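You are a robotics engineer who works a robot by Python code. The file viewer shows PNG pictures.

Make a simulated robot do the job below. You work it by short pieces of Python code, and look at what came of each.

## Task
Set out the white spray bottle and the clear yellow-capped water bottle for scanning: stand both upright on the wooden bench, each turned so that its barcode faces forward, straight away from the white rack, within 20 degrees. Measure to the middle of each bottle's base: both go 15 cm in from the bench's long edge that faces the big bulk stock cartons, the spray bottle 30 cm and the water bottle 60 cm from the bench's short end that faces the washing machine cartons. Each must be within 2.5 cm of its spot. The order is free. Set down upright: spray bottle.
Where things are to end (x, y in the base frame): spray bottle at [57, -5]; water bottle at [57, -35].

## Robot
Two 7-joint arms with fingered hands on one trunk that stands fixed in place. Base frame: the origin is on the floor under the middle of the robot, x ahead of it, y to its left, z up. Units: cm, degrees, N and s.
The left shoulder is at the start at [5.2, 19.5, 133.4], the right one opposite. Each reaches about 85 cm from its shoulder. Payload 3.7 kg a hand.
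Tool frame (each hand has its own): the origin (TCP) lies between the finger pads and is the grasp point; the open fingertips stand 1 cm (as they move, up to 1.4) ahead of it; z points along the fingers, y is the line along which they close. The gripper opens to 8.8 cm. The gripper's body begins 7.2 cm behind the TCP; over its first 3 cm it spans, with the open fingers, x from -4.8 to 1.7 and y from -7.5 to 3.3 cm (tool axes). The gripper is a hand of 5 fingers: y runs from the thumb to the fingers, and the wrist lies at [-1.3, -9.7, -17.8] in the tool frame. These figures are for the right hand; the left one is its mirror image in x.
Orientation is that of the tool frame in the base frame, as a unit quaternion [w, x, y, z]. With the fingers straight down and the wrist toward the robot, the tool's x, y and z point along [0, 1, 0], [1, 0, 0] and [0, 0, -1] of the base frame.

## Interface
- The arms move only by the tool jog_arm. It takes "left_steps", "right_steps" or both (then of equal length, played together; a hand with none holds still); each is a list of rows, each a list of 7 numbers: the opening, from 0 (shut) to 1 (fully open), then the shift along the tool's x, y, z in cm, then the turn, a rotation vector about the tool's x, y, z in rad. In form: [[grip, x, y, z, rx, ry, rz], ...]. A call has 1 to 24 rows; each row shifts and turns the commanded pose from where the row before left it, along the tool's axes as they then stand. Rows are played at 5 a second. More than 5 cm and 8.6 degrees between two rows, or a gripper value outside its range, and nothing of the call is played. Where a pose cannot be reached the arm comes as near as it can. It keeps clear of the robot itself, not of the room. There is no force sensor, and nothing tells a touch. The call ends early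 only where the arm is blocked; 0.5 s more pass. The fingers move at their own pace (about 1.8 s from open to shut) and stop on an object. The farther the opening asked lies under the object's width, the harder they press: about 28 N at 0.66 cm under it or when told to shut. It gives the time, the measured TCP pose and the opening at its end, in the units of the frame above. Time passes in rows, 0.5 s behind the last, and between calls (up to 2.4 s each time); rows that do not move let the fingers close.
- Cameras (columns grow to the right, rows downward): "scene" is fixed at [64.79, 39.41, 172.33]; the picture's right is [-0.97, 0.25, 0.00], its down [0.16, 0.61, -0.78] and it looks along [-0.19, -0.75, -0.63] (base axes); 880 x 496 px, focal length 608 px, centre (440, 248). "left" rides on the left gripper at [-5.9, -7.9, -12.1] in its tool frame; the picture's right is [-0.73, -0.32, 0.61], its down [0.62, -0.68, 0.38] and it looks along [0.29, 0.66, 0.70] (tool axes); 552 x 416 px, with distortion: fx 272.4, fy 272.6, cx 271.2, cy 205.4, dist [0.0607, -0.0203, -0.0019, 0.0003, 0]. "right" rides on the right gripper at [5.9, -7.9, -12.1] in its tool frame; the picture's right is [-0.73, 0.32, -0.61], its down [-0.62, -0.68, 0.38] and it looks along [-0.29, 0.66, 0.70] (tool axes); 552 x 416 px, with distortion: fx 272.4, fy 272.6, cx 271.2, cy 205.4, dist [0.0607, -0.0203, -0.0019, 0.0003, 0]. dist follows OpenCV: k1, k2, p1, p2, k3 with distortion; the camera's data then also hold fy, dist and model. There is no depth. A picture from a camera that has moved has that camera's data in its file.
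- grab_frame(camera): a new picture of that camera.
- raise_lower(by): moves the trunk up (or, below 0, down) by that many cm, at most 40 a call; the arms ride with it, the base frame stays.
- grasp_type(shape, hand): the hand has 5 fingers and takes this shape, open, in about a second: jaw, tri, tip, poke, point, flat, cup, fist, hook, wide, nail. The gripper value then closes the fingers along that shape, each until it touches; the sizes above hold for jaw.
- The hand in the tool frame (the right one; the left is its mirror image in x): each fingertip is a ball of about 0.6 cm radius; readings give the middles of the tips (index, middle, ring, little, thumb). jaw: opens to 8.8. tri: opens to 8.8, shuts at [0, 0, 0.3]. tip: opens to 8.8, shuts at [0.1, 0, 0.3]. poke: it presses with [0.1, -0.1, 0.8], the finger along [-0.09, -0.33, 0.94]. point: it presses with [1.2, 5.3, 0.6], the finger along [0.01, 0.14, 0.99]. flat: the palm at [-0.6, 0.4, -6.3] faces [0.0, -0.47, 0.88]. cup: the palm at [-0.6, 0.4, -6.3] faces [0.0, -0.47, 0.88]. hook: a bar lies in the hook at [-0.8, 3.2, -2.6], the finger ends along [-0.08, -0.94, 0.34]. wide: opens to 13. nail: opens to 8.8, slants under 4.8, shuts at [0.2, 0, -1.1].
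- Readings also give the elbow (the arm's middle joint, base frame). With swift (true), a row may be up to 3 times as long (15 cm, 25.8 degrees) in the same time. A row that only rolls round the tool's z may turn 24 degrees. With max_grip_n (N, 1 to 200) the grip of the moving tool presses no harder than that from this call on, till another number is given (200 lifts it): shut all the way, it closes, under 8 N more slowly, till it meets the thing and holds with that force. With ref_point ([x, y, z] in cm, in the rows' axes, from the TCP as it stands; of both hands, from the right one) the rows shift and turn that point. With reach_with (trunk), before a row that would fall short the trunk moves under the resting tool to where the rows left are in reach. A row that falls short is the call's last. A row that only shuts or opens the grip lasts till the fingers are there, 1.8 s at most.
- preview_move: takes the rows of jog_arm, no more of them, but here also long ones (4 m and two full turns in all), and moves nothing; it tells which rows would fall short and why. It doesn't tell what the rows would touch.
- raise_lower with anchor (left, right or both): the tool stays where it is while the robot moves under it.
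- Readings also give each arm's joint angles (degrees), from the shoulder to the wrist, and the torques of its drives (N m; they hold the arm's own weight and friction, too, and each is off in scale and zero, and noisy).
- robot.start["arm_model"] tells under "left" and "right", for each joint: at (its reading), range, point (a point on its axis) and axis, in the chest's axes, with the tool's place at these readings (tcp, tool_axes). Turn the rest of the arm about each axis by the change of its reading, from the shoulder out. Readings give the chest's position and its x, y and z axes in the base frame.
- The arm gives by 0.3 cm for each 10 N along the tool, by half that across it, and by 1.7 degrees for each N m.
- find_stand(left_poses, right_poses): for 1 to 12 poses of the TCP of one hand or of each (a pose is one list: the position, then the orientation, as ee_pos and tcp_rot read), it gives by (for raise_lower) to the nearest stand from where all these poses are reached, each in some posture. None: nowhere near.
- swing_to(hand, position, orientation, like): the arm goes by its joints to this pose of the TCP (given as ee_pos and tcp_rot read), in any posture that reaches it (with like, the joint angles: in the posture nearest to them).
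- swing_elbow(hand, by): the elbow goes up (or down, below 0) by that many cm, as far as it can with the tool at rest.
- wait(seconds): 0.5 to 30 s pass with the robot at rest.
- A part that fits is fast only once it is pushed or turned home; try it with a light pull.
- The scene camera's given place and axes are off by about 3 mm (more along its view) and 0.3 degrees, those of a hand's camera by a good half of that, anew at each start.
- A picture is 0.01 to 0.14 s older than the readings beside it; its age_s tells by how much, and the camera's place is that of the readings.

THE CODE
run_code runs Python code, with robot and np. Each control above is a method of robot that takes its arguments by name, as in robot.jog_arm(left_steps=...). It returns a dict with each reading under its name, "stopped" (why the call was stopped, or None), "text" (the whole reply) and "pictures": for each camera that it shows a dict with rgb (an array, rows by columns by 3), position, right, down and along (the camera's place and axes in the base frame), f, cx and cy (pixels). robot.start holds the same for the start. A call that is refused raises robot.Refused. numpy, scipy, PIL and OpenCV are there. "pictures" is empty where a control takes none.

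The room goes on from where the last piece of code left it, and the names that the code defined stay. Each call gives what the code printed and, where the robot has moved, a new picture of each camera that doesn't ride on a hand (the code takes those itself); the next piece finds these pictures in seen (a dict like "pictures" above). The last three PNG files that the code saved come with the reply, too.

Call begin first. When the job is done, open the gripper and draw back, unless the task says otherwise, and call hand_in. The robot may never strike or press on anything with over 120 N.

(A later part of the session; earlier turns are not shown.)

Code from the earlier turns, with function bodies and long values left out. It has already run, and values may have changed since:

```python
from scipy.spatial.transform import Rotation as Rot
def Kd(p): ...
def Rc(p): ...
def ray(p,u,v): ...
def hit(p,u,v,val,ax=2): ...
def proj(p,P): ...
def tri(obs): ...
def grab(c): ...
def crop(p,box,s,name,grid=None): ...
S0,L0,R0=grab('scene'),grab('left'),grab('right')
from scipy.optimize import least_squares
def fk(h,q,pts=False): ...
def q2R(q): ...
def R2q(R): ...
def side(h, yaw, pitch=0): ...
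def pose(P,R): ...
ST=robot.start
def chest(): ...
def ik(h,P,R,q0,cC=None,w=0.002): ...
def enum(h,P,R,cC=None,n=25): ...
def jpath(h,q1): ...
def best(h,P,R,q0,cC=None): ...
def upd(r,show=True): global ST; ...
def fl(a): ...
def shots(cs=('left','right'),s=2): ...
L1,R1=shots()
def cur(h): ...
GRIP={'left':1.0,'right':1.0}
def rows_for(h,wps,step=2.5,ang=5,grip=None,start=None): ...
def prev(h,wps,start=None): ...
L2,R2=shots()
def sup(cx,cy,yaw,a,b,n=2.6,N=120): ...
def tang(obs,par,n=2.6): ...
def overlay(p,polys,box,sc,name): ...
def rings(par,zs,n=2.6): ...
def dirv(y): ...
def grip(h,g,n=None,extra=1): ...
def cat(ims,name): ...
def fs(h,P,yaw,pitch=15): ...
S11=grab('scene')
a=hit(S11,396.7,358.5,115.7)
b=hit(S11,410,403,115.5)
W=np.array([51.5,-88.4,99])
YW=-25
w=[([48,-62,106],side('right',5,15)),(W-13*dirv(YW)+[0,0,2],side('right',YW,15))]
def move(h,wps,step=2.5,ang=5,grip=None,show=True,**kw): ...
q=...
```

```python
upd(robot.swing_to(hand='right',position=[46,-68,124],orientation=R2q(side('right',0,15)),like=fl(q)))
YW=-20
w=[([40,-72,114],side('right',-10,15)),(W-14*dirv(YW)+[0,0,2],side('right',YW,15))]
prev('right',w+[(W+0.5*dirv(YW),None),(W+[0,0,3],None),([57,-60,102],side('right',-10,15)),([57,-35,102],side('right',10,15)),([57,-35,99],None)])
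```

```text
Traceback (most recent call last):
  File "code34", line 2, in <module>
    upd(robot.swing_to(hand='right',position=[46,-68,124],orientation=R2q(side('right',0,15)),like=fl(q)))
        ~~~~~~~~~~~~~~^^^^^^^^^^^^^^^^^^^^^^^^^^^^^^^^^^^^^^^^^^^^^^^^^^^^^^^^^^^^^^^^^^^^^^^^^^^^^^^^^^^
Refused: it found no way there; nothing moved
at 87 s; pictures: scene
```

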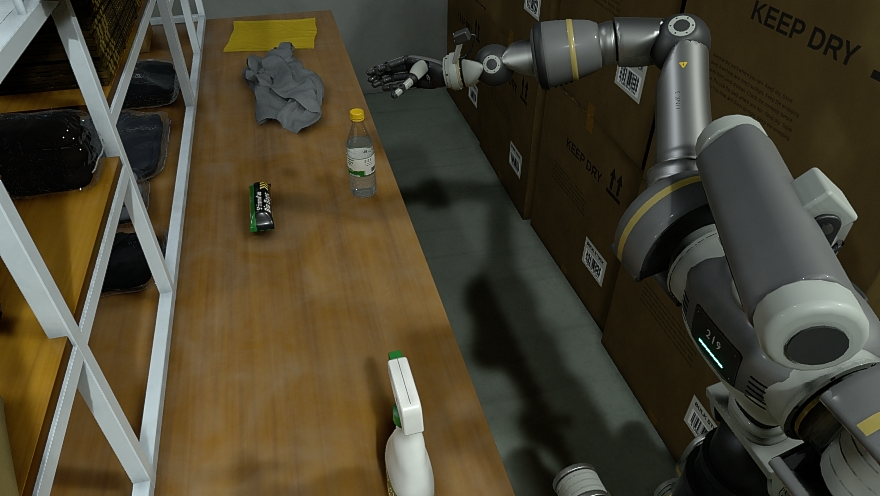

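```python
upd(robot.swing_elbow(hand='right',by=-22))
YW=-20
w=[([40,-72,114],side('right',-10,15)),(W-14*dirv(YW)+[0,0,2],side('right',YW,15))]
prev('right',w+[(W+0.5*dirv(YW),None),(W+[0,0,3],None),([57,-60,102],side('right',-10,15)),([57,-35,102],side('right',10,15)),([57,-35,99],None)])
```

```text
t 88.1 stopped None chest [11.19, 0.02, 119.45]
  left [56.35, 24.44, 108.66] yaw -81.4 pitch 15.3 roll -0.1 gap 8.56 q [114.0, 88.9, -110.8, 118.3, -11.1, 13.4, 173.1] elb [16.52, 52.66, 118.27]
  right [47.98, -64.02, 126.1] yaw 15.2 pitch 14.9 roll 0.1 gap 8.36 q [55.9, 131.8, -56.2, 104.5, 155.4, 2.5, 44.3] elb [1.42, -46.17, 135.44]
right hand would fall short: row 4, 5, 6 (row 4: joint 5 at its end (1 is at the shoulder); short by 1.8 cm and 0.0 degrees; another posture of the arm reaches the last pose; with reach_with the robot looks for a place from which the rows are in reach)
right fingertips at the last pose, as now bent (base frame): [[58.3, -39.9, 99.5], [58.2, -40.0, 98.0], [57.4, -40.1, 96.8], [55.6, -39.9, 96.0], [56.4, -30.1, 99.0]]
at 88 s; pictures: scene
```

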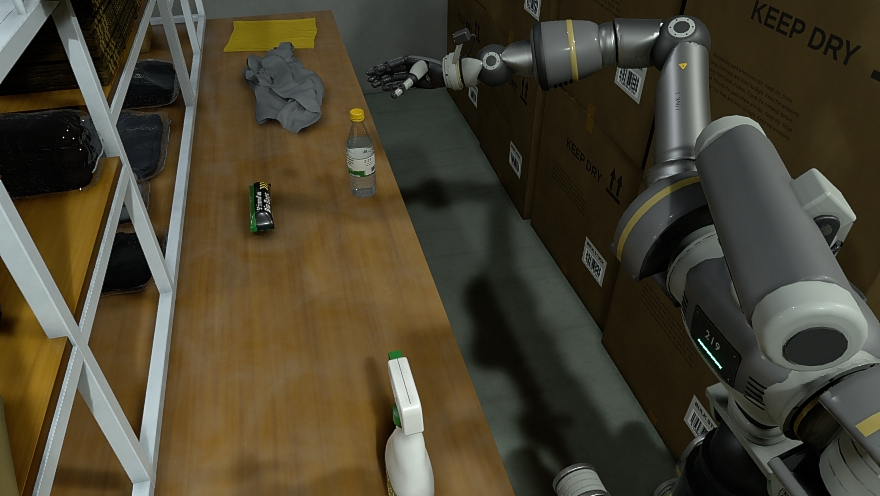

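```python
def fkw(h,q):
    c,C=chest();p,R=fk(h,np.array(q,float));return C@p+c,C@R
q0=np.array(ST['right_joint angles'])
wps=[]
for q6 in (-8,-18,-30):
    qq=q0.copy();qq[5]=q6;P,R=fkw('right',qq);wps.append((P,R));print(P,R[:,2],R[:,0])
P,R=wps[-1];enum('right',P,R,None,20)
```

```text
[ 47.72 -61.56 123.43] [ 0.86  0.37 -0.35] [0.37 0.03 0.93]
[ 46.94 -59.1  121.06] [ 0.77  0.49 -0.42] [0.47 0.   0.88]
[ 45.31 -56.09 118.63] [ 0.64  0.61 -0.47] [ 0.6 -0.   0.8]
  q [  40.   51.   57.  105.   60. -115.   70.] elbow [ 22. -47. 102.] wrist [ 28. -59. 130.] margin 0
  q [  40.   51.   57.  104. -120.  115. -110.] elbow [ 22. -47. 102.] wrist [ 28. -59. 130.] margin 0
  q [  19.   58.   62.  104. -107.  101. -104.] elbow [ 15. -49. 104.] wrist [ 28. -59. 130.] margin 14
  q [  7.  61.  66. 105.  78. -94.  78.] elbow [ 12. -50. 105.] wrist [ 28. -59. 130.] margin 21
  q [   3.   62.   68.  104. -100.   92. -102.] elbow [ 11. -50. 106.] wrist [ 28. -59. 130.] margin 23
  q [ -13.   64.   75.  105.  -95.   84. -101.] elbow [  8. -51. 108.] wrist [ 28. -59. 130.] margin 31
  q [-13.  64.  76. 105.  85. -84.  80.] elbow [  8. -51. 108.] wrist [ 28. -59. 130.] margin 31
  q [ -66.   64.  104.  105.  -77.   60. -102.] elbow [  1. -51. 118.] wrist [ 28. -59. 130.] margin 0
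  q [ 91. 120. -65. 105. 115. -48.  73.] elbow [ -0. -50. 124.] wrist [ 28. -59. 130.] margin 27
  q [ 125.   16.   81.  105.  -60. -115.  -21.] elbow [ 42. -32. 129.] wrist [ 28. -59. 130.] margin 0
  q [ 125.   16.   81.  105.  -60. -115.  -21.] elbow [ 42. -32. 129.] wrist [ 28. -59. 130.] margin 0
  q [ 135.   15.   87.  105.  -69. -106.  -26.] elbow [ 40. -31. 134.] wrist [ 28. -59. 130.] margin 9
  q [  52.  134.  -56.  105.  -15.   29. -143.] elbow [  2. -45. 137.] wrist [ 28. -59. 130.] margin 13
  q [152.  16.  96. 105.  97.  88. 149.] elbow [ 35. -31. 141.] wrist [ 28. -59. 130.] margin 18
  q [ 27. 146. -59. 105.  40.  34. 172.] elbow [  9. -40. 145.] wrist [ 28. -59. 130.] margin 0
  q [  25.  147.  -60.  105. -135.  -36.  -11.] elbow [ 11. -40. 145.] wrist [ 28. -59. 130.] margin 0
  q [  25.  147.  -60.  105. -135.  -36.  -11.] elbow [ 11. -40. 145.] wrist [ 28. -59. 130.] margin 0
at 88 s; pictures: none, as the robot has not moved
```

```python
move('right',wps,step=2,ang=5)
YW=-20
w=[([42,-68,114],side('right',0,15)),(W-14*dirv(YW)+[0,0,2],side('right',YW,15))]
full=[(W+0.5*dirv(YW),None),(W+[0,0,3],None),([57,-60,102],side('right',-10,15)),([57,-35,102],side('right',10,15)),([57,-35,99],None)]
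prev('right',w+full)
```

```text
t 90.1 stopped None chest [11.18, 0.04, 119.44]
  left [56.33, 24.47, 108.68] yaw -81.4 pitch 15.2 roll 0.0 gap 8.56 q [114.1, 88.9, -110.8, 118.3, -11.2, 13.4, 173.2] elb [16.46, 52.54, 118.4]
  right [45.37, -56.15, 118.86] yaw 43.2 pitch 27.8 roll -21.3 gap 8.36 q [63.3, 128.9, -57.0, 104.7, 142.6, -32.7, 54.6] elb [0.04, -47.07, 132.78]
right hand would fall short: row 4, 5, 6 (row 4: joint 5 at its end (1 is at the shoulder); short by 1.8 cm and 0.0 degrees; another posture of the arm reaches the last pose; with reach_with the robot looks for a place from which the rows are in reach)
right fingertips at the last pose, as now bent (base frame): [[58.0, -39.7, 99.2], [57.8, -39.8, 97.7], [57.1, -39.9, 96.5], [55.3, -39.8, 95.7], [56.0, -30.0, 98.7]]
at 90 s; pictures: scene
```

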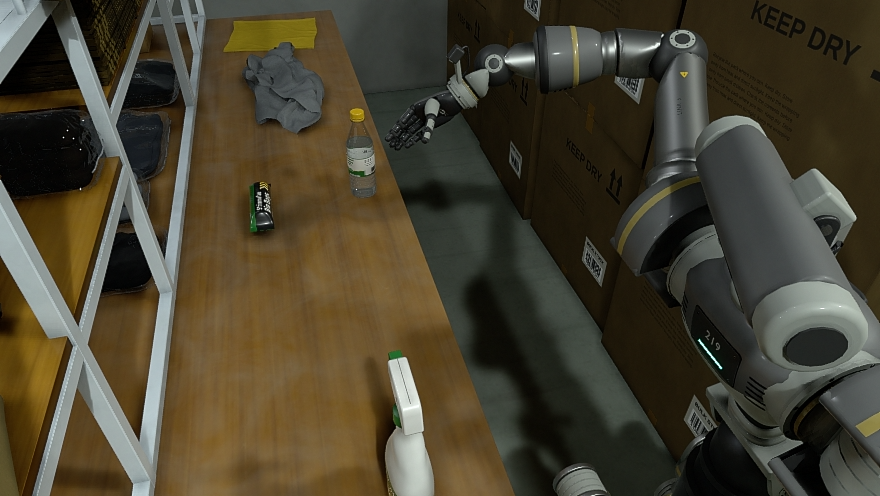

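```python
q0=np.array(ST['right_joint angles']);P0=cur('right')[0];res=[]
for x in (48,56,64):
 for y in (-68,-58,-48):
  for yaw,pit in ((10,15),(40,25)):
    T=np.array([x,y,124.]);R=side('right',yaw,pit)
    q,e,pts=ik('right',T,R,np.array([20,65,20,100,30,-40,110]))
    if e>.1: continue
    path=np.array([fkw('right',q0+(q-q0)*s)[0] for s in np.linspace(0,1,15)])
    d=T-P0;tt=np.clip((path-P0)@d/(d@d),0,1);dev=np.linalg.norm(path-P0-tt[:,None]*d,axis=1).max()
    print(T,yaw,q.round(0),'dev %.0f'%dev,'zmin %.0f'%path[:,2].min(),'ymax %.0f'%path[:,1].max(),'xmax %.0f'%path[:,0].max(),pts[3].round(0))
```

```text
[ 48. -68. 124.] 10 [ 12.  58.  63. 100.  53. -66.  78.] dev 22 zmin 119 ymax -42 xmax 60 [ 14. -49. 104.]
[ 48. -68. 124.] 40 [ 32.  68.  54.  72.  79. -84.  39.] dev 17 zmin 119 ymax -49 xmax 56 [ 18. -51. 110.]
[ 48. -58. 124.] 10 [ 10.  54.  61. 121.  45. -74.  94.] dev 24 zmin 118 ymax -35 xmax 58 [ 13. -48. 101.]
[ 48. -58. 124.] 40 [ 21.  61.  60.  99.  77. -84.  58.] dev 20 zmin 119 ymax -40 xmax 56 [ 16. -50. 105.]
[ 48. -48. 124.] 10 [ 11.  55.  54. 138.  38. -85. 110.] dev 20 zmin 115 ymax -31 xmax 56 [ 14. -48. 102.]
[ 48. -48. 124.] 40 [ 15.  58.  60. 120.  74. -83.  75.] dev 17 zmin 119 ymax -33 xmax 55 [ 14. -49. 103.]
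[ 56. -68. 124.] 10 [ 17.  67.  44.  91.  50. -54.  88.] dev 18 zmin 119 ymax -47 xmax 63 [ 16. -51. 108.]
[ 56. -68. 124.] 40 [ 53.  71.  24.  61.  81. -74.  37.] dev 12 zmin 119 ymax -55 xmax 57 [ 21. -51. 113.]
[ 56. -58. 124.] 10 [ 15.  63.  43. 112.  39. -65. 104.] dev 18 zmin 118 ymax -41 xmax 62 [ 15. -50. 106.]
[ 56. -58. 124.] 40 [ 27.  68.  40.  90.  78. -70.  59.] dev 14 zmin 119 ymax -44 xmax 59 [ 18. -51. 109.]
[ 56. -48. 124.] 10 [ 19.  65.  33. 128.  30. -77. 121.] dev 14 zmin 115 ymax -37 xmax 60 [ 16. -50. 106.]
[ 56. -48. 124.] 40 [ 19.  67.  42. 111.  71. -69.  79.] dev 11 zmin 119 ymax -37 xmax 58 [ 16. -51. 108.]
[ 64. -68. 124.] 10 [ 44.  74.   7.  78.  48. -45.  96.] dev 8 zmin 119 ymax -55 xmax 64 [ 20. -52. 113.]
[ 64. -68. 124.] 40 [ 87.  59.  10.  42.  61. -75.  28.] dev 12 zmin 119 ymax -56 xmax 64 [ 30. -48. 116.]
[ 64. -58. 124.] 10 [ 33.  74.  12.  99.  35. -55. 117.] dev 9 zmin 118 ymax -49 xmax 65 [ 18. -52. 112.]
[ 64. -58. 124.] 40 [  2.  94.  29.  77. 109. -37.  56.] dev 7 zmin 119 ymax -51 xmax 64 [ 17. -53. 122.]
[ 64. -48. 124.] 10 [ 45.  64.   4. 114.  24. -73. 122.] dev 10 zmin 114 ymax -43 xmax 65 [ 23. -50. 108.]
[ 64. -48. 124.] 40 [ 44.  74.   7.  98.  70. -57.  81.] dev 5 zmin 119 ymax -44 xmax 64 [ 20. -52. 112.]
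at 90 s; pictures: none, as the robot has not moved
```

```python
upd(robot.swing_to(hand='right',position=[64,-58,124],orientation=R2q(side('right',10,15)),like=[40,60,15,99,35,-60,110]))
w=[([46,-66,116],side('right',0,15)),(W-14*dirv(YW)+[0,0,2],side('right',YW,15))]
prev('right',w+full)
```

```text
t 93.2 stopped None chest [10.93, -0.08, 119.64]
  left [56.3, 24.46, 108.68] yaw -81.4 pitch 15.2 roll 0.0 gap 8.56 q [114.5, 88.7, -111.8, 118.0, -9.7, 13.4, 171.7] elb [16.86, 52.7, 118.55]
  right [64.06, -57.94, 124.01] yaw 10.1 pitch 15.1 roll -0.3 gap 8.36 q [32.0, 99.9, -11.2, 99.2, 35.4, -38.3, 148.4] elb [14.22, -52.12, 124.9]
right hand would fall short: row 3, 4, 5, 6, 7 (row 3: joint 1, 3 at its end (1 is at the shoulder); short by 6.7 cm and 0.0 degrees; another posture of the arm reaches the last pose; with reach_with the robot looks for a place from which the rows are in reach)
right fingertips at the last pose, as now bent (base frame): [[58.2, -39.9, 99.3], [58.0, -40.1, 97.8], [57.3, -40.2, 96.7], [55.4, -40.0, 95.8], [56.2, -30.2, 98.8]]
at 93 s; pictures: scene
```

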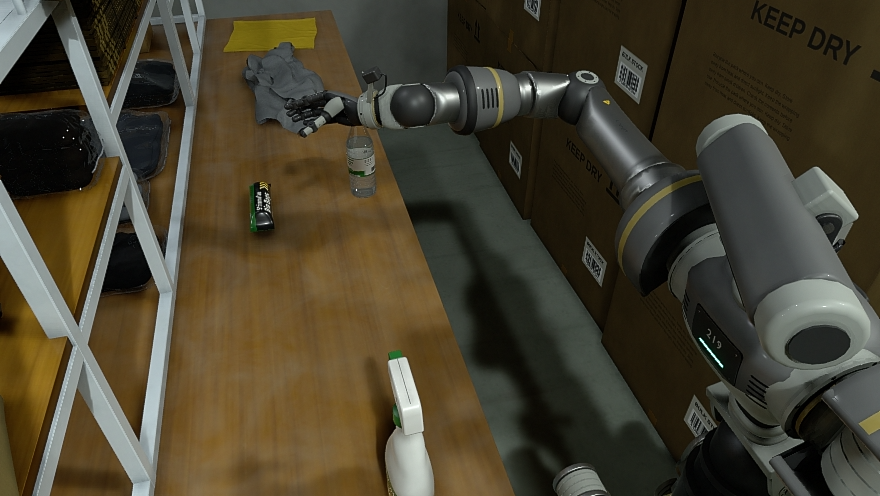

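```python
upd(robot.swing_elbow(hand='right',by=-20))
prev('right',w+full)
```

```text
t 95.8 stopped None chest [11.22, -0.03, 119.51]
  left [56.3, 24.45, 108.69] yaw -81.4 pitch 15.2 roll 0.0 gap 8.56 q [120.2, 89.1, -116.6, 118.5, -11.5, 13.4, 173.6] elb [16.54, 52.51, 118.48]
  right [64.07, -58.13, 124.07] yaw 10.1 pitch 15.1 roll -0.3 gap 8.36 q [93.6, 91.6, -63.1, 99.4, 37.4, -44.4, 135.5] elb [15.24, -52.51, 120.18]
right hand would fall short: row 3, 4, 5, 6, 7 (row 3: joint 1, 3 at its end (1 is at the shoulder); short by 6.5 cm and 0.0 degrees; another posture of the arm reaches the last pose; with reach_with the robot looks for a place from which the rows are in reach)
right fingertips at the last pose, as now bent (base frame): [[58.2, -39.7, 99.3], [58.0, -39.9, 97.8], [57.3, -40.0, 96.6], [55.4, -39.8, 95.7], [56.2, -30.0, 98.8]]
at 96 s; pictures: scene
```

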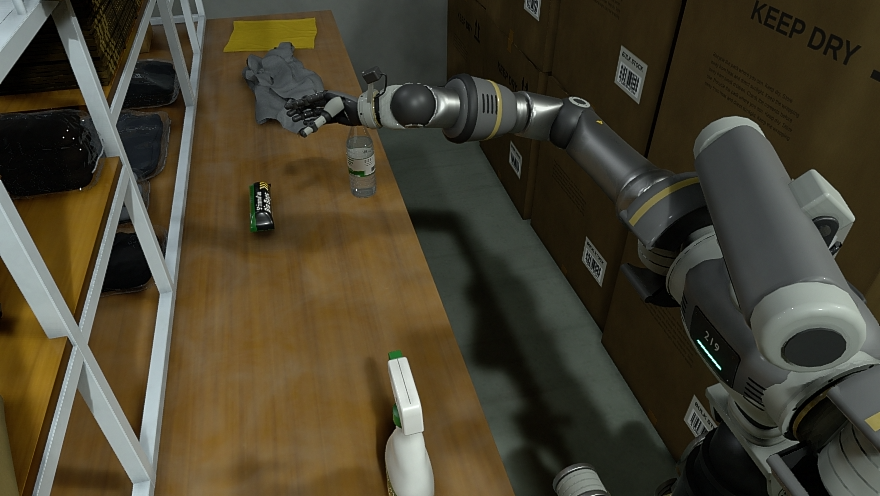

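```python
move('right',[([69,-48,120],side('right',10,15))],step=2)
upd(robot.swing_elbow(hand='right',by=-20))
prev('right',w+full)
```

```text
t 97.5 stopped None chest [11.21, -0.03, 119.51]
  left [56.3, 24.45, 108.71] yaw -81.4 pitch 15.2 roll 0.0 gap 8.56 q [120.3, 89.1, -116.7, 118.5, -11.5, 13.4, 173.6] elb [16.54, 52.51, 118.48]
  right [69.05, -47.79, 119.8] yaw 9.8 pitch 15.0 roll 0.6 gap 8.36 q [89.1, 80.1, -63.4, 106.9, 20.8, -58.0, 150.5] elb [21.61, -51.87, 117.72]
t 100.1 stopped None chest [11.18, -0.05, 119.52]
  left [56.22, 24.5, 108.71] yaw -81.4 pitch 15.2 roll 0.0 gap 8.56 q [126.1, 89.1, -122.6, 118.5, -11.1, 13.4, 173.3] elb [16.38, 52.46, 118.36]
  right [68.87, -47.91, 119.96] yaw 9.8 pitch 15.0 roll 0.6 gap 8.36 q [53.1, 31.3, 15.6, 106.7, 7.0, -72.6, 91.1] elb [32.17, -37.6, 98.41]
every row is in reach
right fingertips at the last pose, as now bent (base frame): [[58.2, -39.6, 99.4], [58.1, -39.7, 97.9], [57.3, -39.9, 96.8], [55.5, -39.7, 95.9], [56.3, -29.9, 99.0]]
at 100 s; pictures: scene
```

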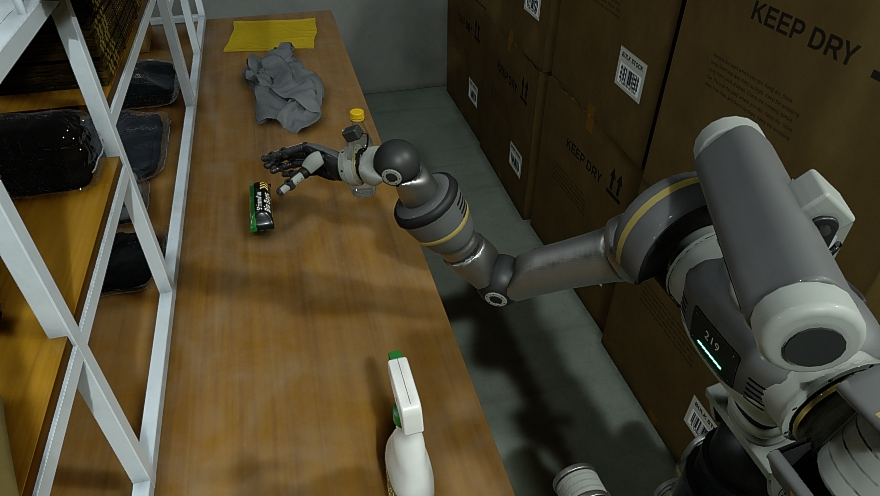

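```python
move('right',[([47,-64,110],side('right',-5,15))],step=2.5)
R15=grab('right')
move('right',[([40,-74,106],side('right',-20,15)),(W-14*dirv(YW)+[0,0,2],side('right',YW,15))],step=2)
R16,=shots(['right'])
crop(R15,(200,40,440,240),5,'a.png',10)
crop(R16,(20,150,300,416),4,'b.png',10)
```

```text
t 103.0 stopped None chest [11.25, -0.03, 119.47]
  left [56.26, 24.51, 108.68] yaw -81.4 pitch 15.2 roll 0.0 gap 8.56 q [126.5, 89.1, -122.8, 118.6, -11.4, 13.4, 173.6] elb [16.4, 52.62, 118.4]
  right [46.93, -63.97, 109.74] yaw -4.9 pitch 15.2 roll -0.4 gap 8.36 q [18.1, 28.3, 57.4, 118.7, 22.2, -64.4, 80.6] elb [15.88, -37.47, 90.84]
t 106.1 stopped None chest [11.26, -0.02, 119.47]
  left [56.26, 24.52, 108.66] yaw -81.4 pitch 15.2 roll 0.0 gap 8.56 q [126.6, 89.2, -123.0, 118.6, -11.4, 13.4, 173.6] elb [16.4, 52.62, 118.4]
  right [38.39, -83.58, 100.81] yaw -19.7 pitch 14.9 roll -0.1 gap 8.36 q [14.9, 37.0, 68.0, 81.4, 27.9, -37.8, 69.8] elb [13.56, -41.69, 94.07]
at 106 s; pictures: scene, right.png, a.png, b.png
```

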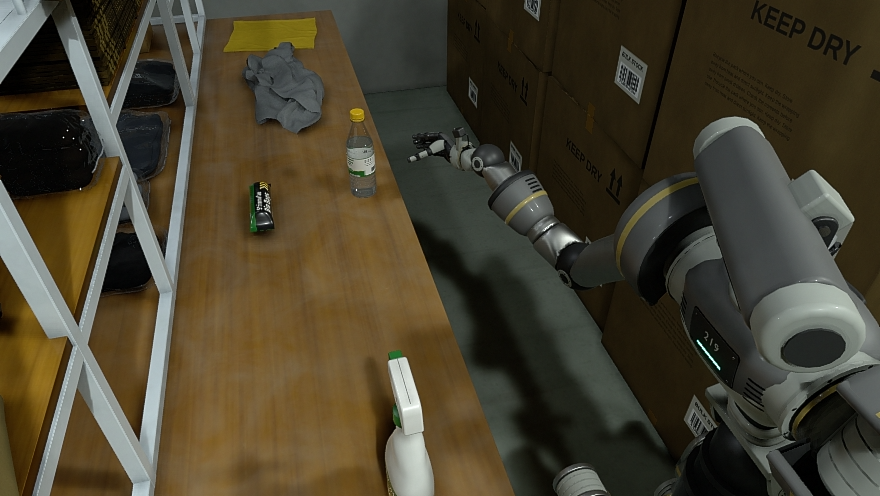

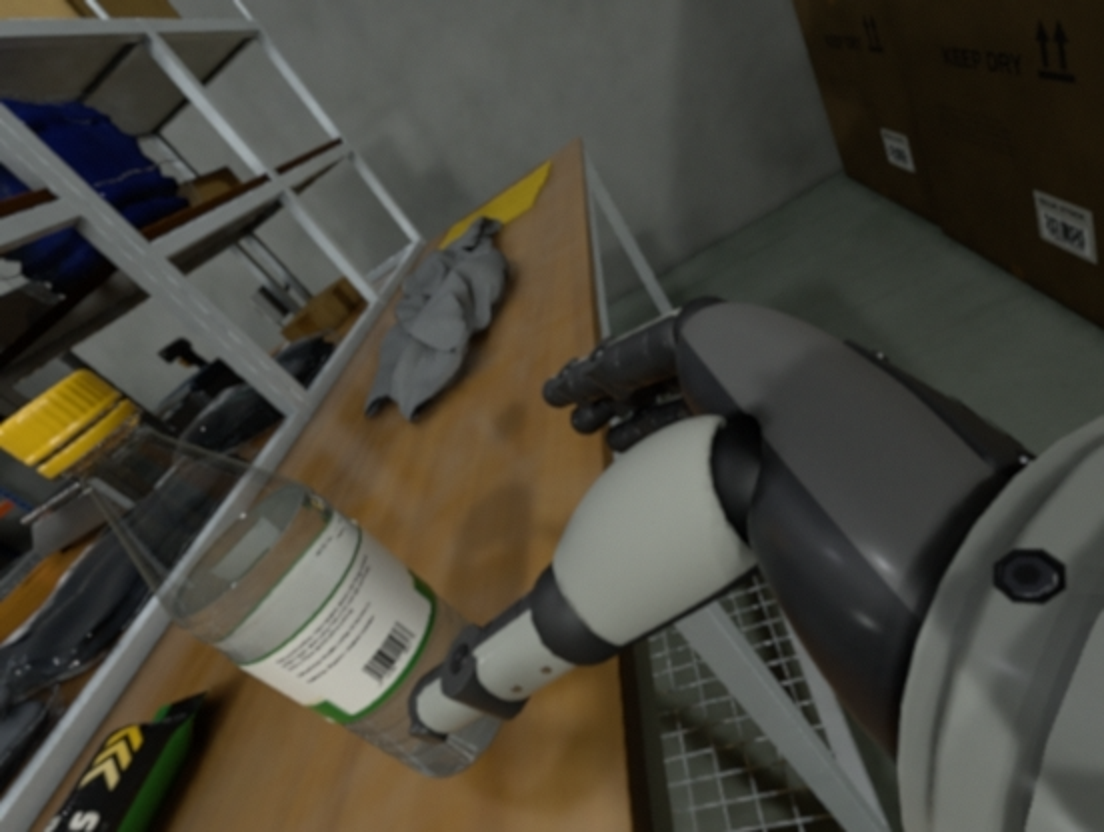

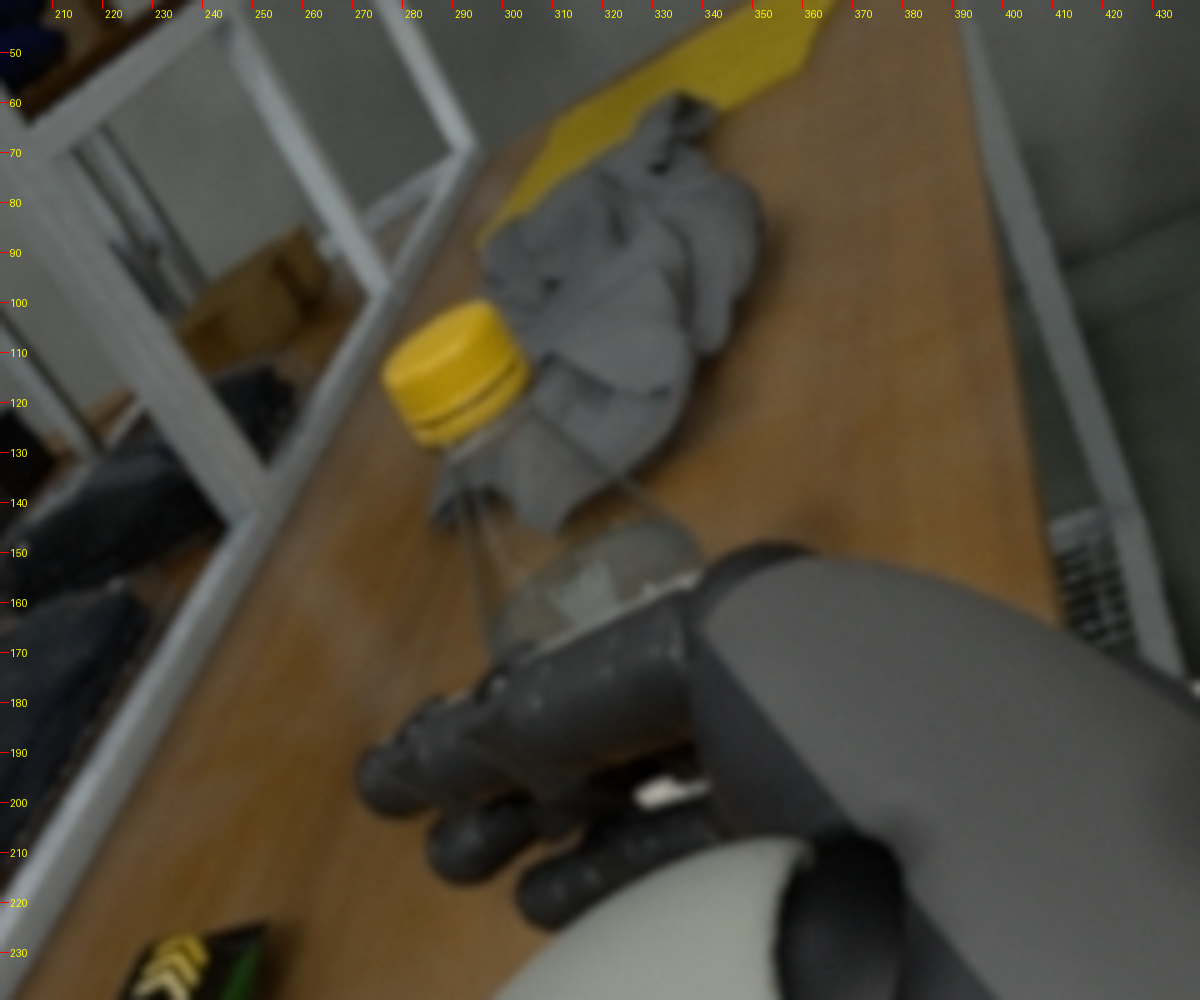

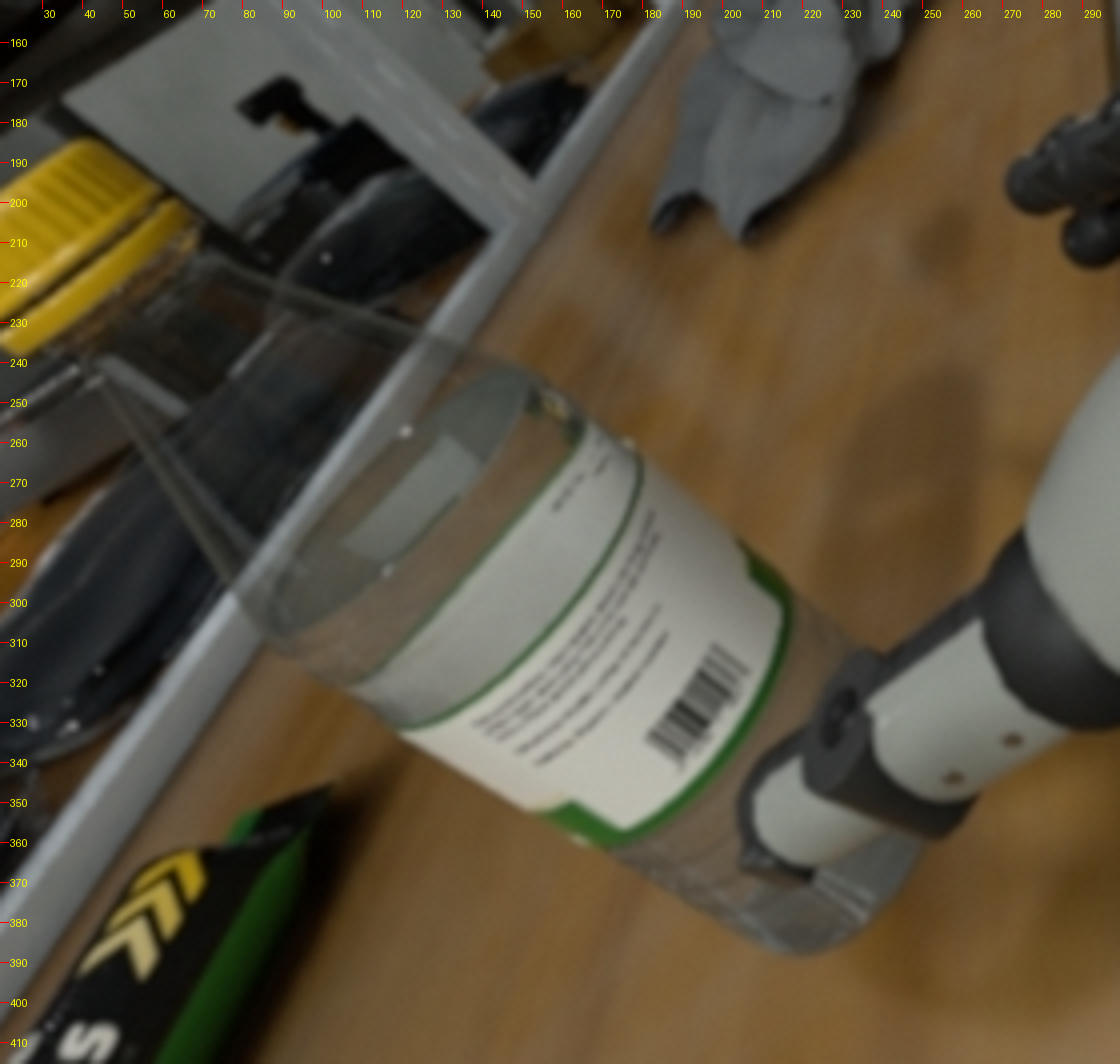

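```python
def cylfit(obs,x0):
    s=least_squares(lambda x:tang(obs,[x[0],x[1],0,x[2],x[2]],n=2),x0);return s.x,s.fun
def cylhit(p,u,v,c,r):
    o,d=ray(p,u,v);oc=o[:2]-np.array(c[:2]);A=d[:2]@d[:2];B=2*oc@d[:2];C=oc@oc-r*r
    t=(-B-np.sqrt(B*B-4*A*C))/(2*A);X=o+t*d;return X,np.degrees(np.arctan2(X[1]-c[1],X[0]-c[0]))%360
ob=[(R16,193,274),(R16,137,344),(R2,333,128),(R2,374.5,112),(R0,390,327.5),(R0,390,368),(S0,347,163),(S0,374.7,163)]
x,f=cylfit(ob,[51.5,-88.4,3.2]);print(x,f);WC=x
print('cap',tri([(R15,290.8,114),(R16,34,211),(R2,317,46),(R1,358,131)]))
print('bar tri',tri([(R16,194,325.5),(R2,370,129.5),(R0,383,357)]))
for p,u,v in [(R16,194,325.5),(R16,184,338),(R16,203,314),(R2,370,129.5),(R0,383,357),(S0,373,167.5)]: print(cylhit(p,u,v,x,x[2]))
for u,v in [(140,287),(160,305),(200,345),(120,292)]: print(cylhit(R16,u,v,x,x[2]))
overlay(R16,rings([x[0],x[1],0,x[2],x[2]],[88.5,94,99,102],n=2),(20,150,300,416),4,'b.png')
```

```text
[ 51.53 -87.79   3.32] [-0.19  0.43 -0.6   0.35 -0.04  0.12  0.31 -0.38]
cap (array([ 50.56, -86.63, 109.43]), [0.06, 0.07, 0.1, 0.13])
bar tri (array([ 48.36, -85.08,  96.07]), [0.11, 0.08, 0.17])
(array([ 49.02, -85.62,  95.65]), np.float64(139.1064025786558))
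(array([ 49.94, -84.87,  95.54]), np.float64(118.63490372664525))
(array([ 48.45, -86.55,  95.53]), np.float64(158.02479594334187))
(array([ 48.66, -86.11,  95.61]), np.float64(149.70891378911395))
(array([ 48.81, -85.88,  95.3 ]), np.float64(144.9574912582639))
(array([ 49.37, -85.26,  96.41]), np.float64(130.50342026185024))
(array([ 49.05, -85.57, 101.44]), np.float64(138.17795848095835))
(array([ 49.19, -85.44,  99.25]), np.float64(134.89015995136762))
(array([ 49.71, -85.01,  93.88]), np.float64(123.29528110814309))
(array([ 49.83, -84.94, 102.21]), np.float64(120.84255797460162))
at 106 s; pictures: b.png
```

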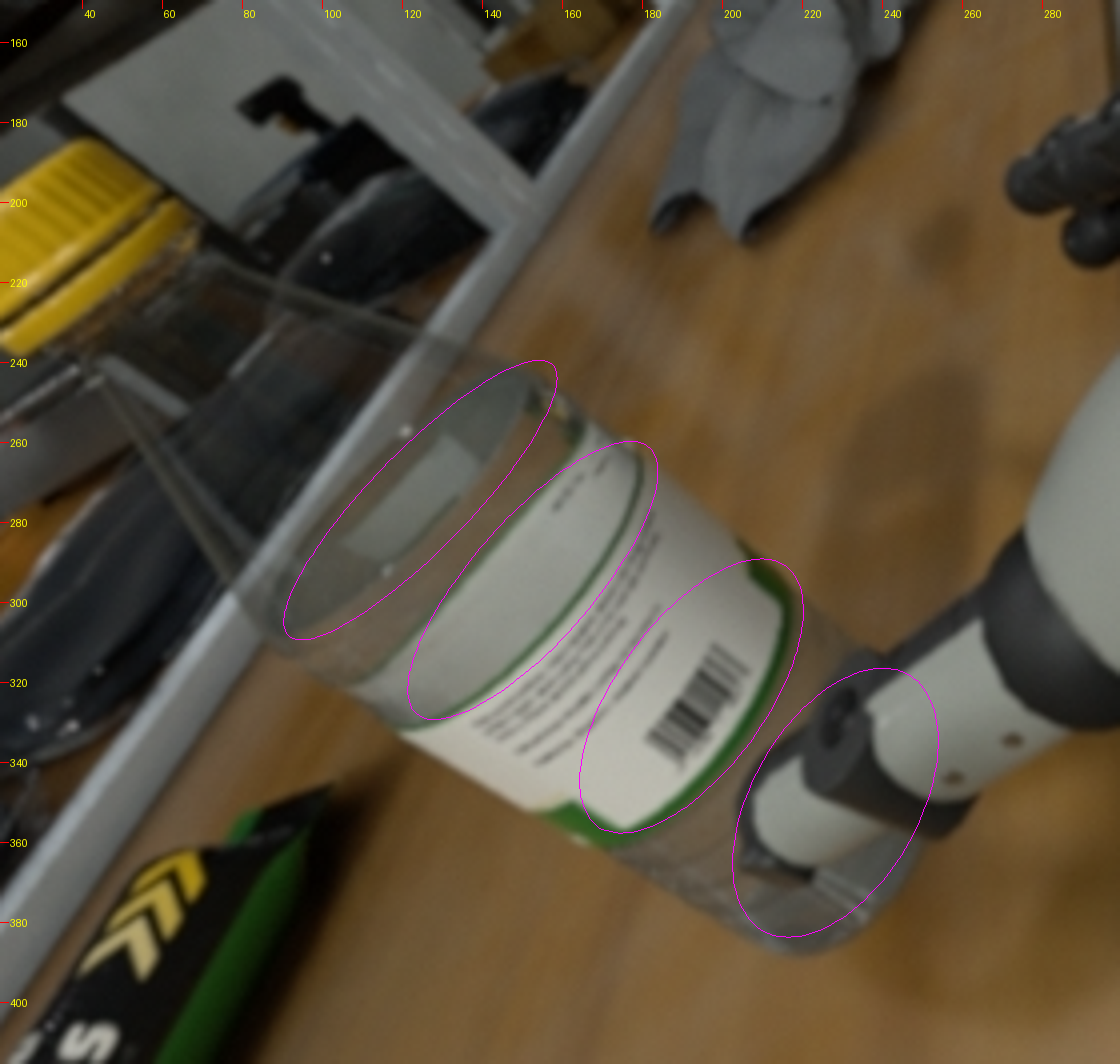

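```python
x,f=cylfit(ob[:6],[51,-87,3.2]);print(x,f);WC=x
for p,u,v in [(R16,194,325.5),(R16,184,338),(R16,203,314),(R2,370,129.5),(R0,383,357)]: print(cylhit(p,u,v,x,x[2]))
print(cylhit(R16,161,309,x,x[2]),cylhit(R16,138,283,x,x[2]))
overlay(R16,rings([x[0],x[1],0,x[2],x[2]],[88.5,94.5,99.5,102],n=2),(20,150,300,416),4,'b.png')
overlay(R2,rings([x[0],x[1],0,x[2],x[2]],[88.5,94.5,99.5,102],n=2),(290,20,410,170),6,'a.png')
```

```text
[ 50.77 -86.81   3.22] [ 0.08  0.03 -0.26  0.03  0.23 -0.11]
(array([ 48.13, -84.96,  96.37]), np.float64(144.97685585942168))
(array([ 48.89, -84.19,  96.34]), np.float64(125.54947067464472))
(array([ 47.67, -85.91,  96.18]), np.float64(163.82678906110004))
(array([ 48.2 , -84.86,  96.23]), np.float64(142.84751361452706))
(array([ 48.29, -84.74,  96.12]), np.float64(140.09266857740548))
(array([ 48.37, -84.65,  99.52]), np.float64(137.894154118397)) (array([ 48.08, -85.02, 102.16]), np.float64(146.29364354664514))
at 106 s; pictures: b.png, a.png
```

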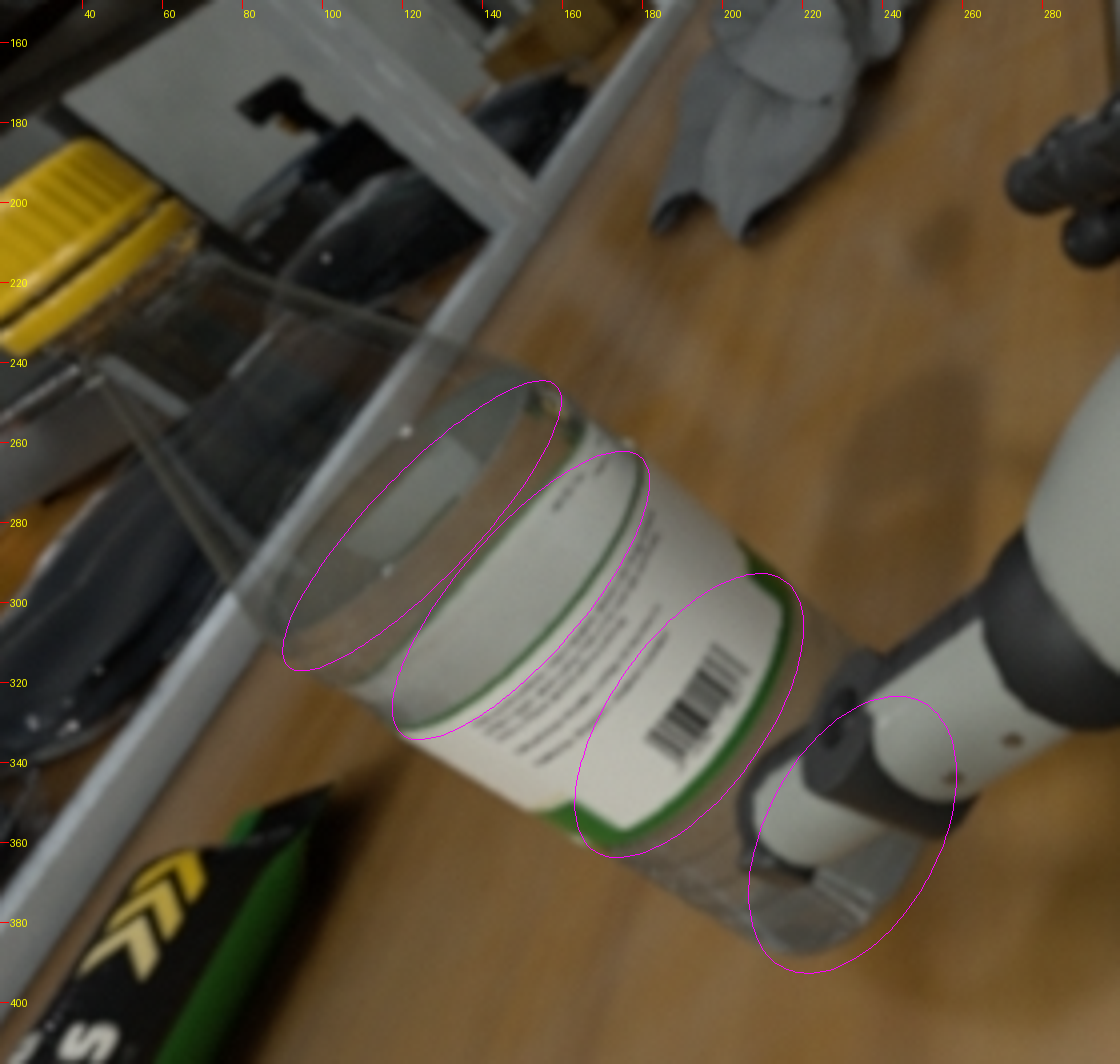

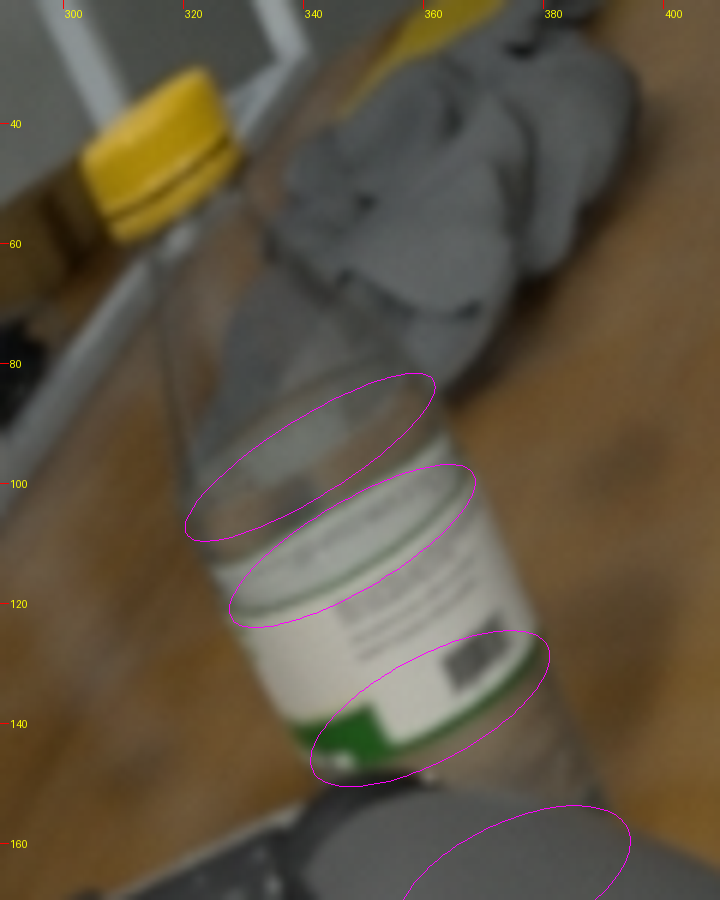

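```python
W=np.array([50.7,-86.75,99.0]);YW=-20
move('right',[(W-9*dirv(YW),side('right',YW,15)),(W-5*dirv(YW),None)],step=1.2)
R17=grab('right')
a=overlay(R17,rings([50.7,-86.75,0,3.2,3.2],[88.7,95,100,102],n=2),(60,100,380,416),3,'a.png')
```

```text
t 108.1 stopped None chest [11.23, -0.03, 119.48]
  left [56.24, 24.52, 108.67] yaw -81.4 pitch 15.2 roll 0.0 gap 8.56 q [126.6, 89.1, -123.0, 118.6, -11.3, 13.4, 173.5] elb [16.4, 52.62, 118.4]
  right [46.15, -85.18, 99.3] yaw -20.4 pitch 14.9 roll -0.1 gap 8.36 q [28.3, 40.1, 58.2, 67.7, 18.4, -30.7, 72.0] elb [19.63, -43.05, 95.91]
at 108 s; pictures: scene, a.png
```

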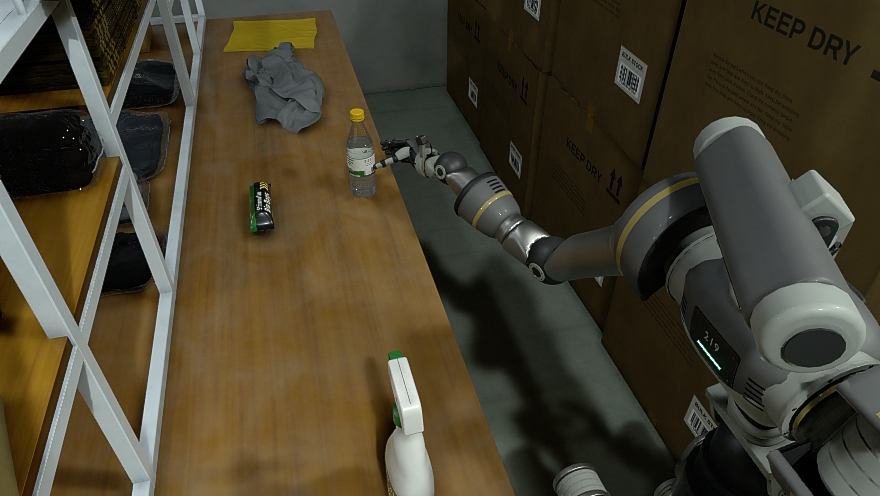

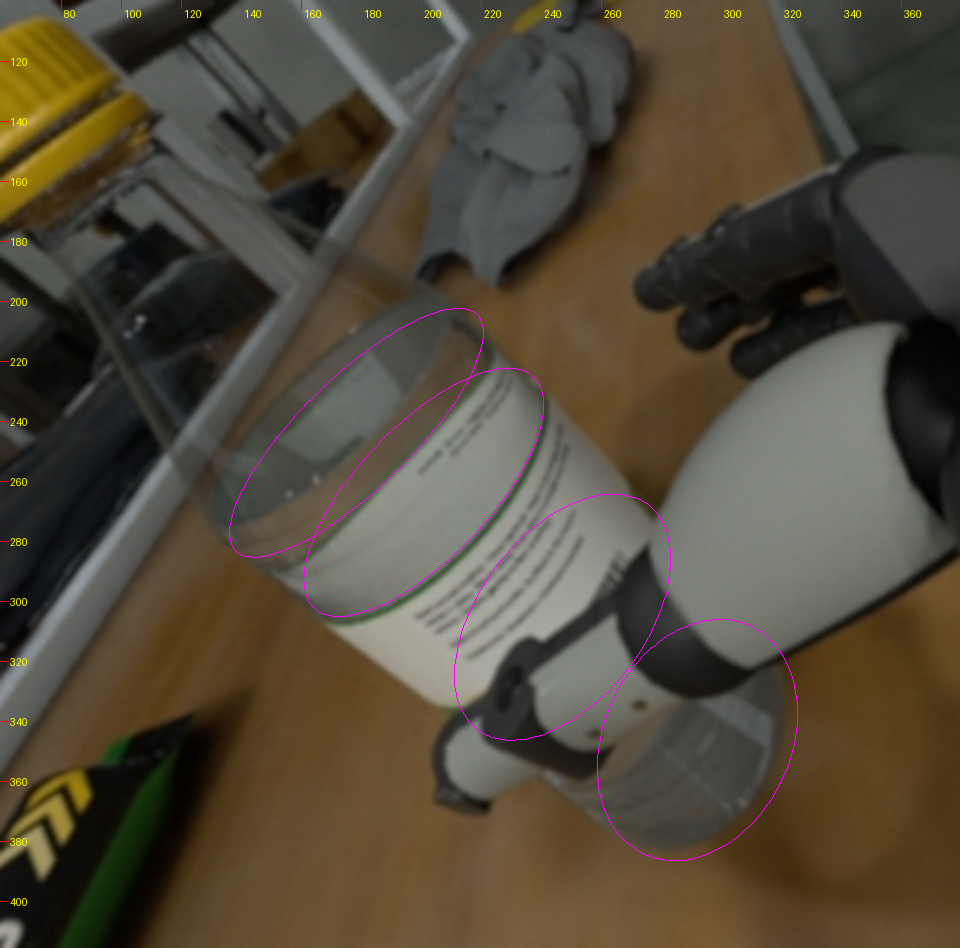

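```python
move('right',[(W+0.4*dirv(YW),side('right',YW,15))],step=0.7)
R18=grab('right');S12=grab('scene')
ims=[crop(S0,(325,95,425,215),5,'b.png',20),crop(S12,(325,95,425,215),5,'b.png',20)]
cat(ims,'b.png')
overlay(R18,rings([50.7,-86.75,0,3.2,3.2],[88.7,95,100,102],n=2),(60,20,480,416),2,'a.png')
```

```text
t 110.0 stopped None chest [11.25, -0.03, 119.48]
  left [56.28, 24.48, 108.71] yaw -81.4 pitch 15.2 roll 0.0 gap 8.56 q [126.6, 89.1, -123.0, 118.6, -11.3, 13.4, 173.5] elb [16.4, 52.62, 118.4]
  right [51.12, -86.65, 99.02] yaw -20.0 pitch 15.2 roll 0.3 gap 8.36 q [39.5, 44.5, 50.8, 52.6, 15.4, -23.7, 70.9] elb [23.52, -44.67, 99.29]
at 110 s; pictures: scene, b.png, a.png
```

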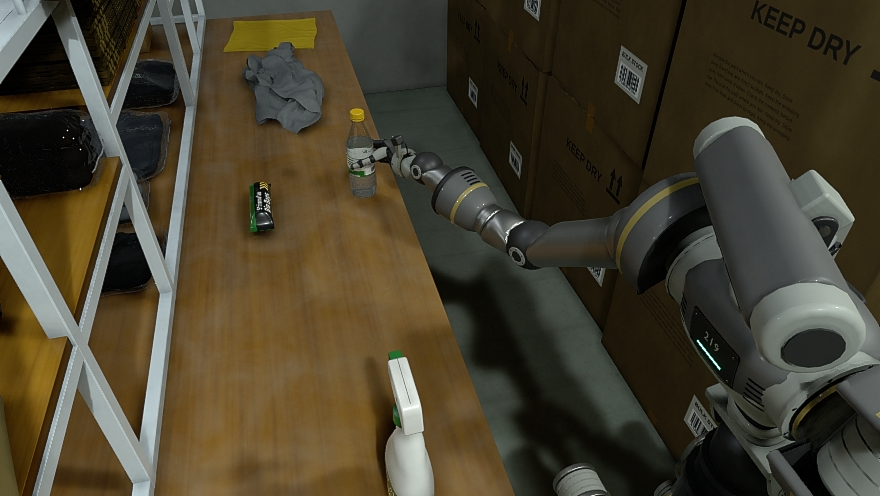

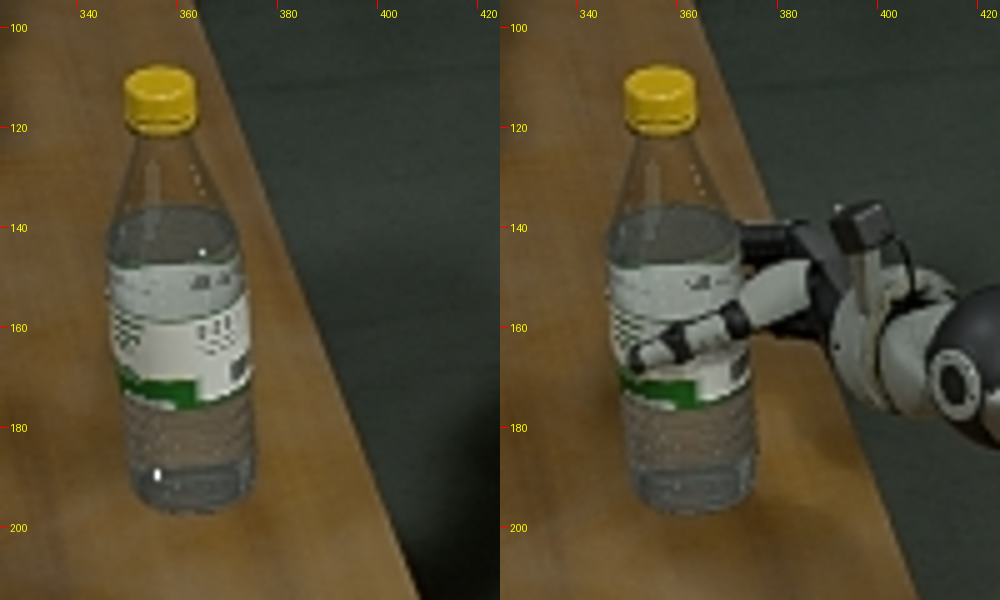

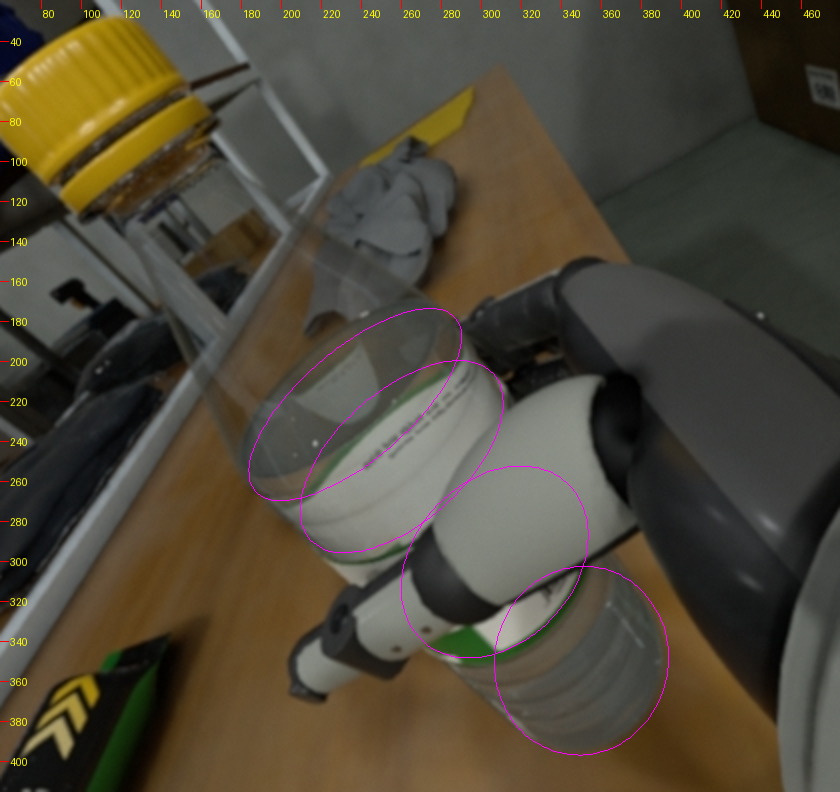

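```python
grip('right',0.0,5,4)
grip('right',0.0,22,3)
P,R=cur('right');Pg,Rg=P.copy(),R.copy()
R19=grab('right');S13=grab('scene')
r=move('right',[(P+[0,0,2.5],None)],step=0.6);print(r['right_fingertips'],r['right_joint torques'])
R20=grab('right');S14=grab('scene')
cat([crop(S13,(325,90,425,215),5,'b.png',20),crop(S14,(325,90,425,215),5,'b.png',20)],'b.png')
cat([crop(R19,(40,0,440,416),2,'a.png',20),crop(R20,(40,0,440,416),2,'a.png',20)],'a.png')
```

```text
t 111.9 stopped None chest [11.25, -0.02, 119.48]
  left [56.27, 24.48, 108.72] yaw -81.4 pitch 15.2 roll 0.0 gap 8.56 q [126.6, 89.1, -123.0, 118.6, -11.3, 13.4, 173.5] elb [16.4, 52.62, 118.4]
  right [51.09, -86.65, 99.06] yaw -20.0 pitch 15.2 roll 0.3 gap 6.23 q [39.4, 44.5, 50.8, 52.7, 15.4, -23.7, 70.9] elb [23.52, -44.67, 99.29]
[[0.55, 4.16, 0.41], [-0.89, 3.55, 0.29], [-2.36, 3.62, 0.05], [-3.62, 3.79, -1.08], [0.13, -3.42, 0.21]] [6.52, 12.17, 1.33, 6.98, 0.04, 1.09, 0.06]
t 112.8 stopped None chest [11.25, -0.03, 119.48]
  left [56.27, 24.47, 108.72] yaw -81.4 pitch 15.2 roll 0.0 gap 8.56 q [126.6, 89.1, -123.0, 118.6, -11.3, 13.4, 173.5] elb [16.4, 52.62, 118.4]
  right [51.09, -86.67, 99.04] yaw -20.0 pitch 15.2 roll 0.3 gap 5.46 q [39.4, 44.5, 50.8, 52.7, 15.5, -23.7, 70.8] elb [23.52, -44.67, 99.29]
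[[0.47, 3.6, 0.57], [-0.92, 3.49, 0.31], [-2.28, 3.55, 0.03], [-3.49, 3.45, -0.99], [0.08, -3.27, 0.35]] [6.98, 12.43, 1.16, 7.13, 0.12, 1.25, 0.06]
t 114.2 stopped None chest [11.27, -0.07, 119.48]
  left [56.29, 24.45, 108.72] yaw -81.4 pitch 15.2 roll 0.0 gap 8.56 q [126.6, 89.1, -123.0, 118.6, -11.4, 13.4, 173.6] elb [16.4, 52.62, 118.4]
  right [50.97, -86.82, 101.42] yaw -20.0 pitch 15.2 roll 0.1 gap 5.32 q [40.4, 44.8, 51.3, 56.1, 13.9, -27.8, 71.5] elb [24.1, -44.38, 99.64]
[[0.4, 3.57, 0.51], [-0.92, 3.49, 0.31], [-2.37, 3.47, 0.06], [-3.49, 3.45, -0.99], [-0.02, -3.09, 0.29]] [7.98, 13.7, 1.22, 8.85, 0.28, 2.28, 0.13]
at 114 s; pictures: scene, b.png, a.png
```

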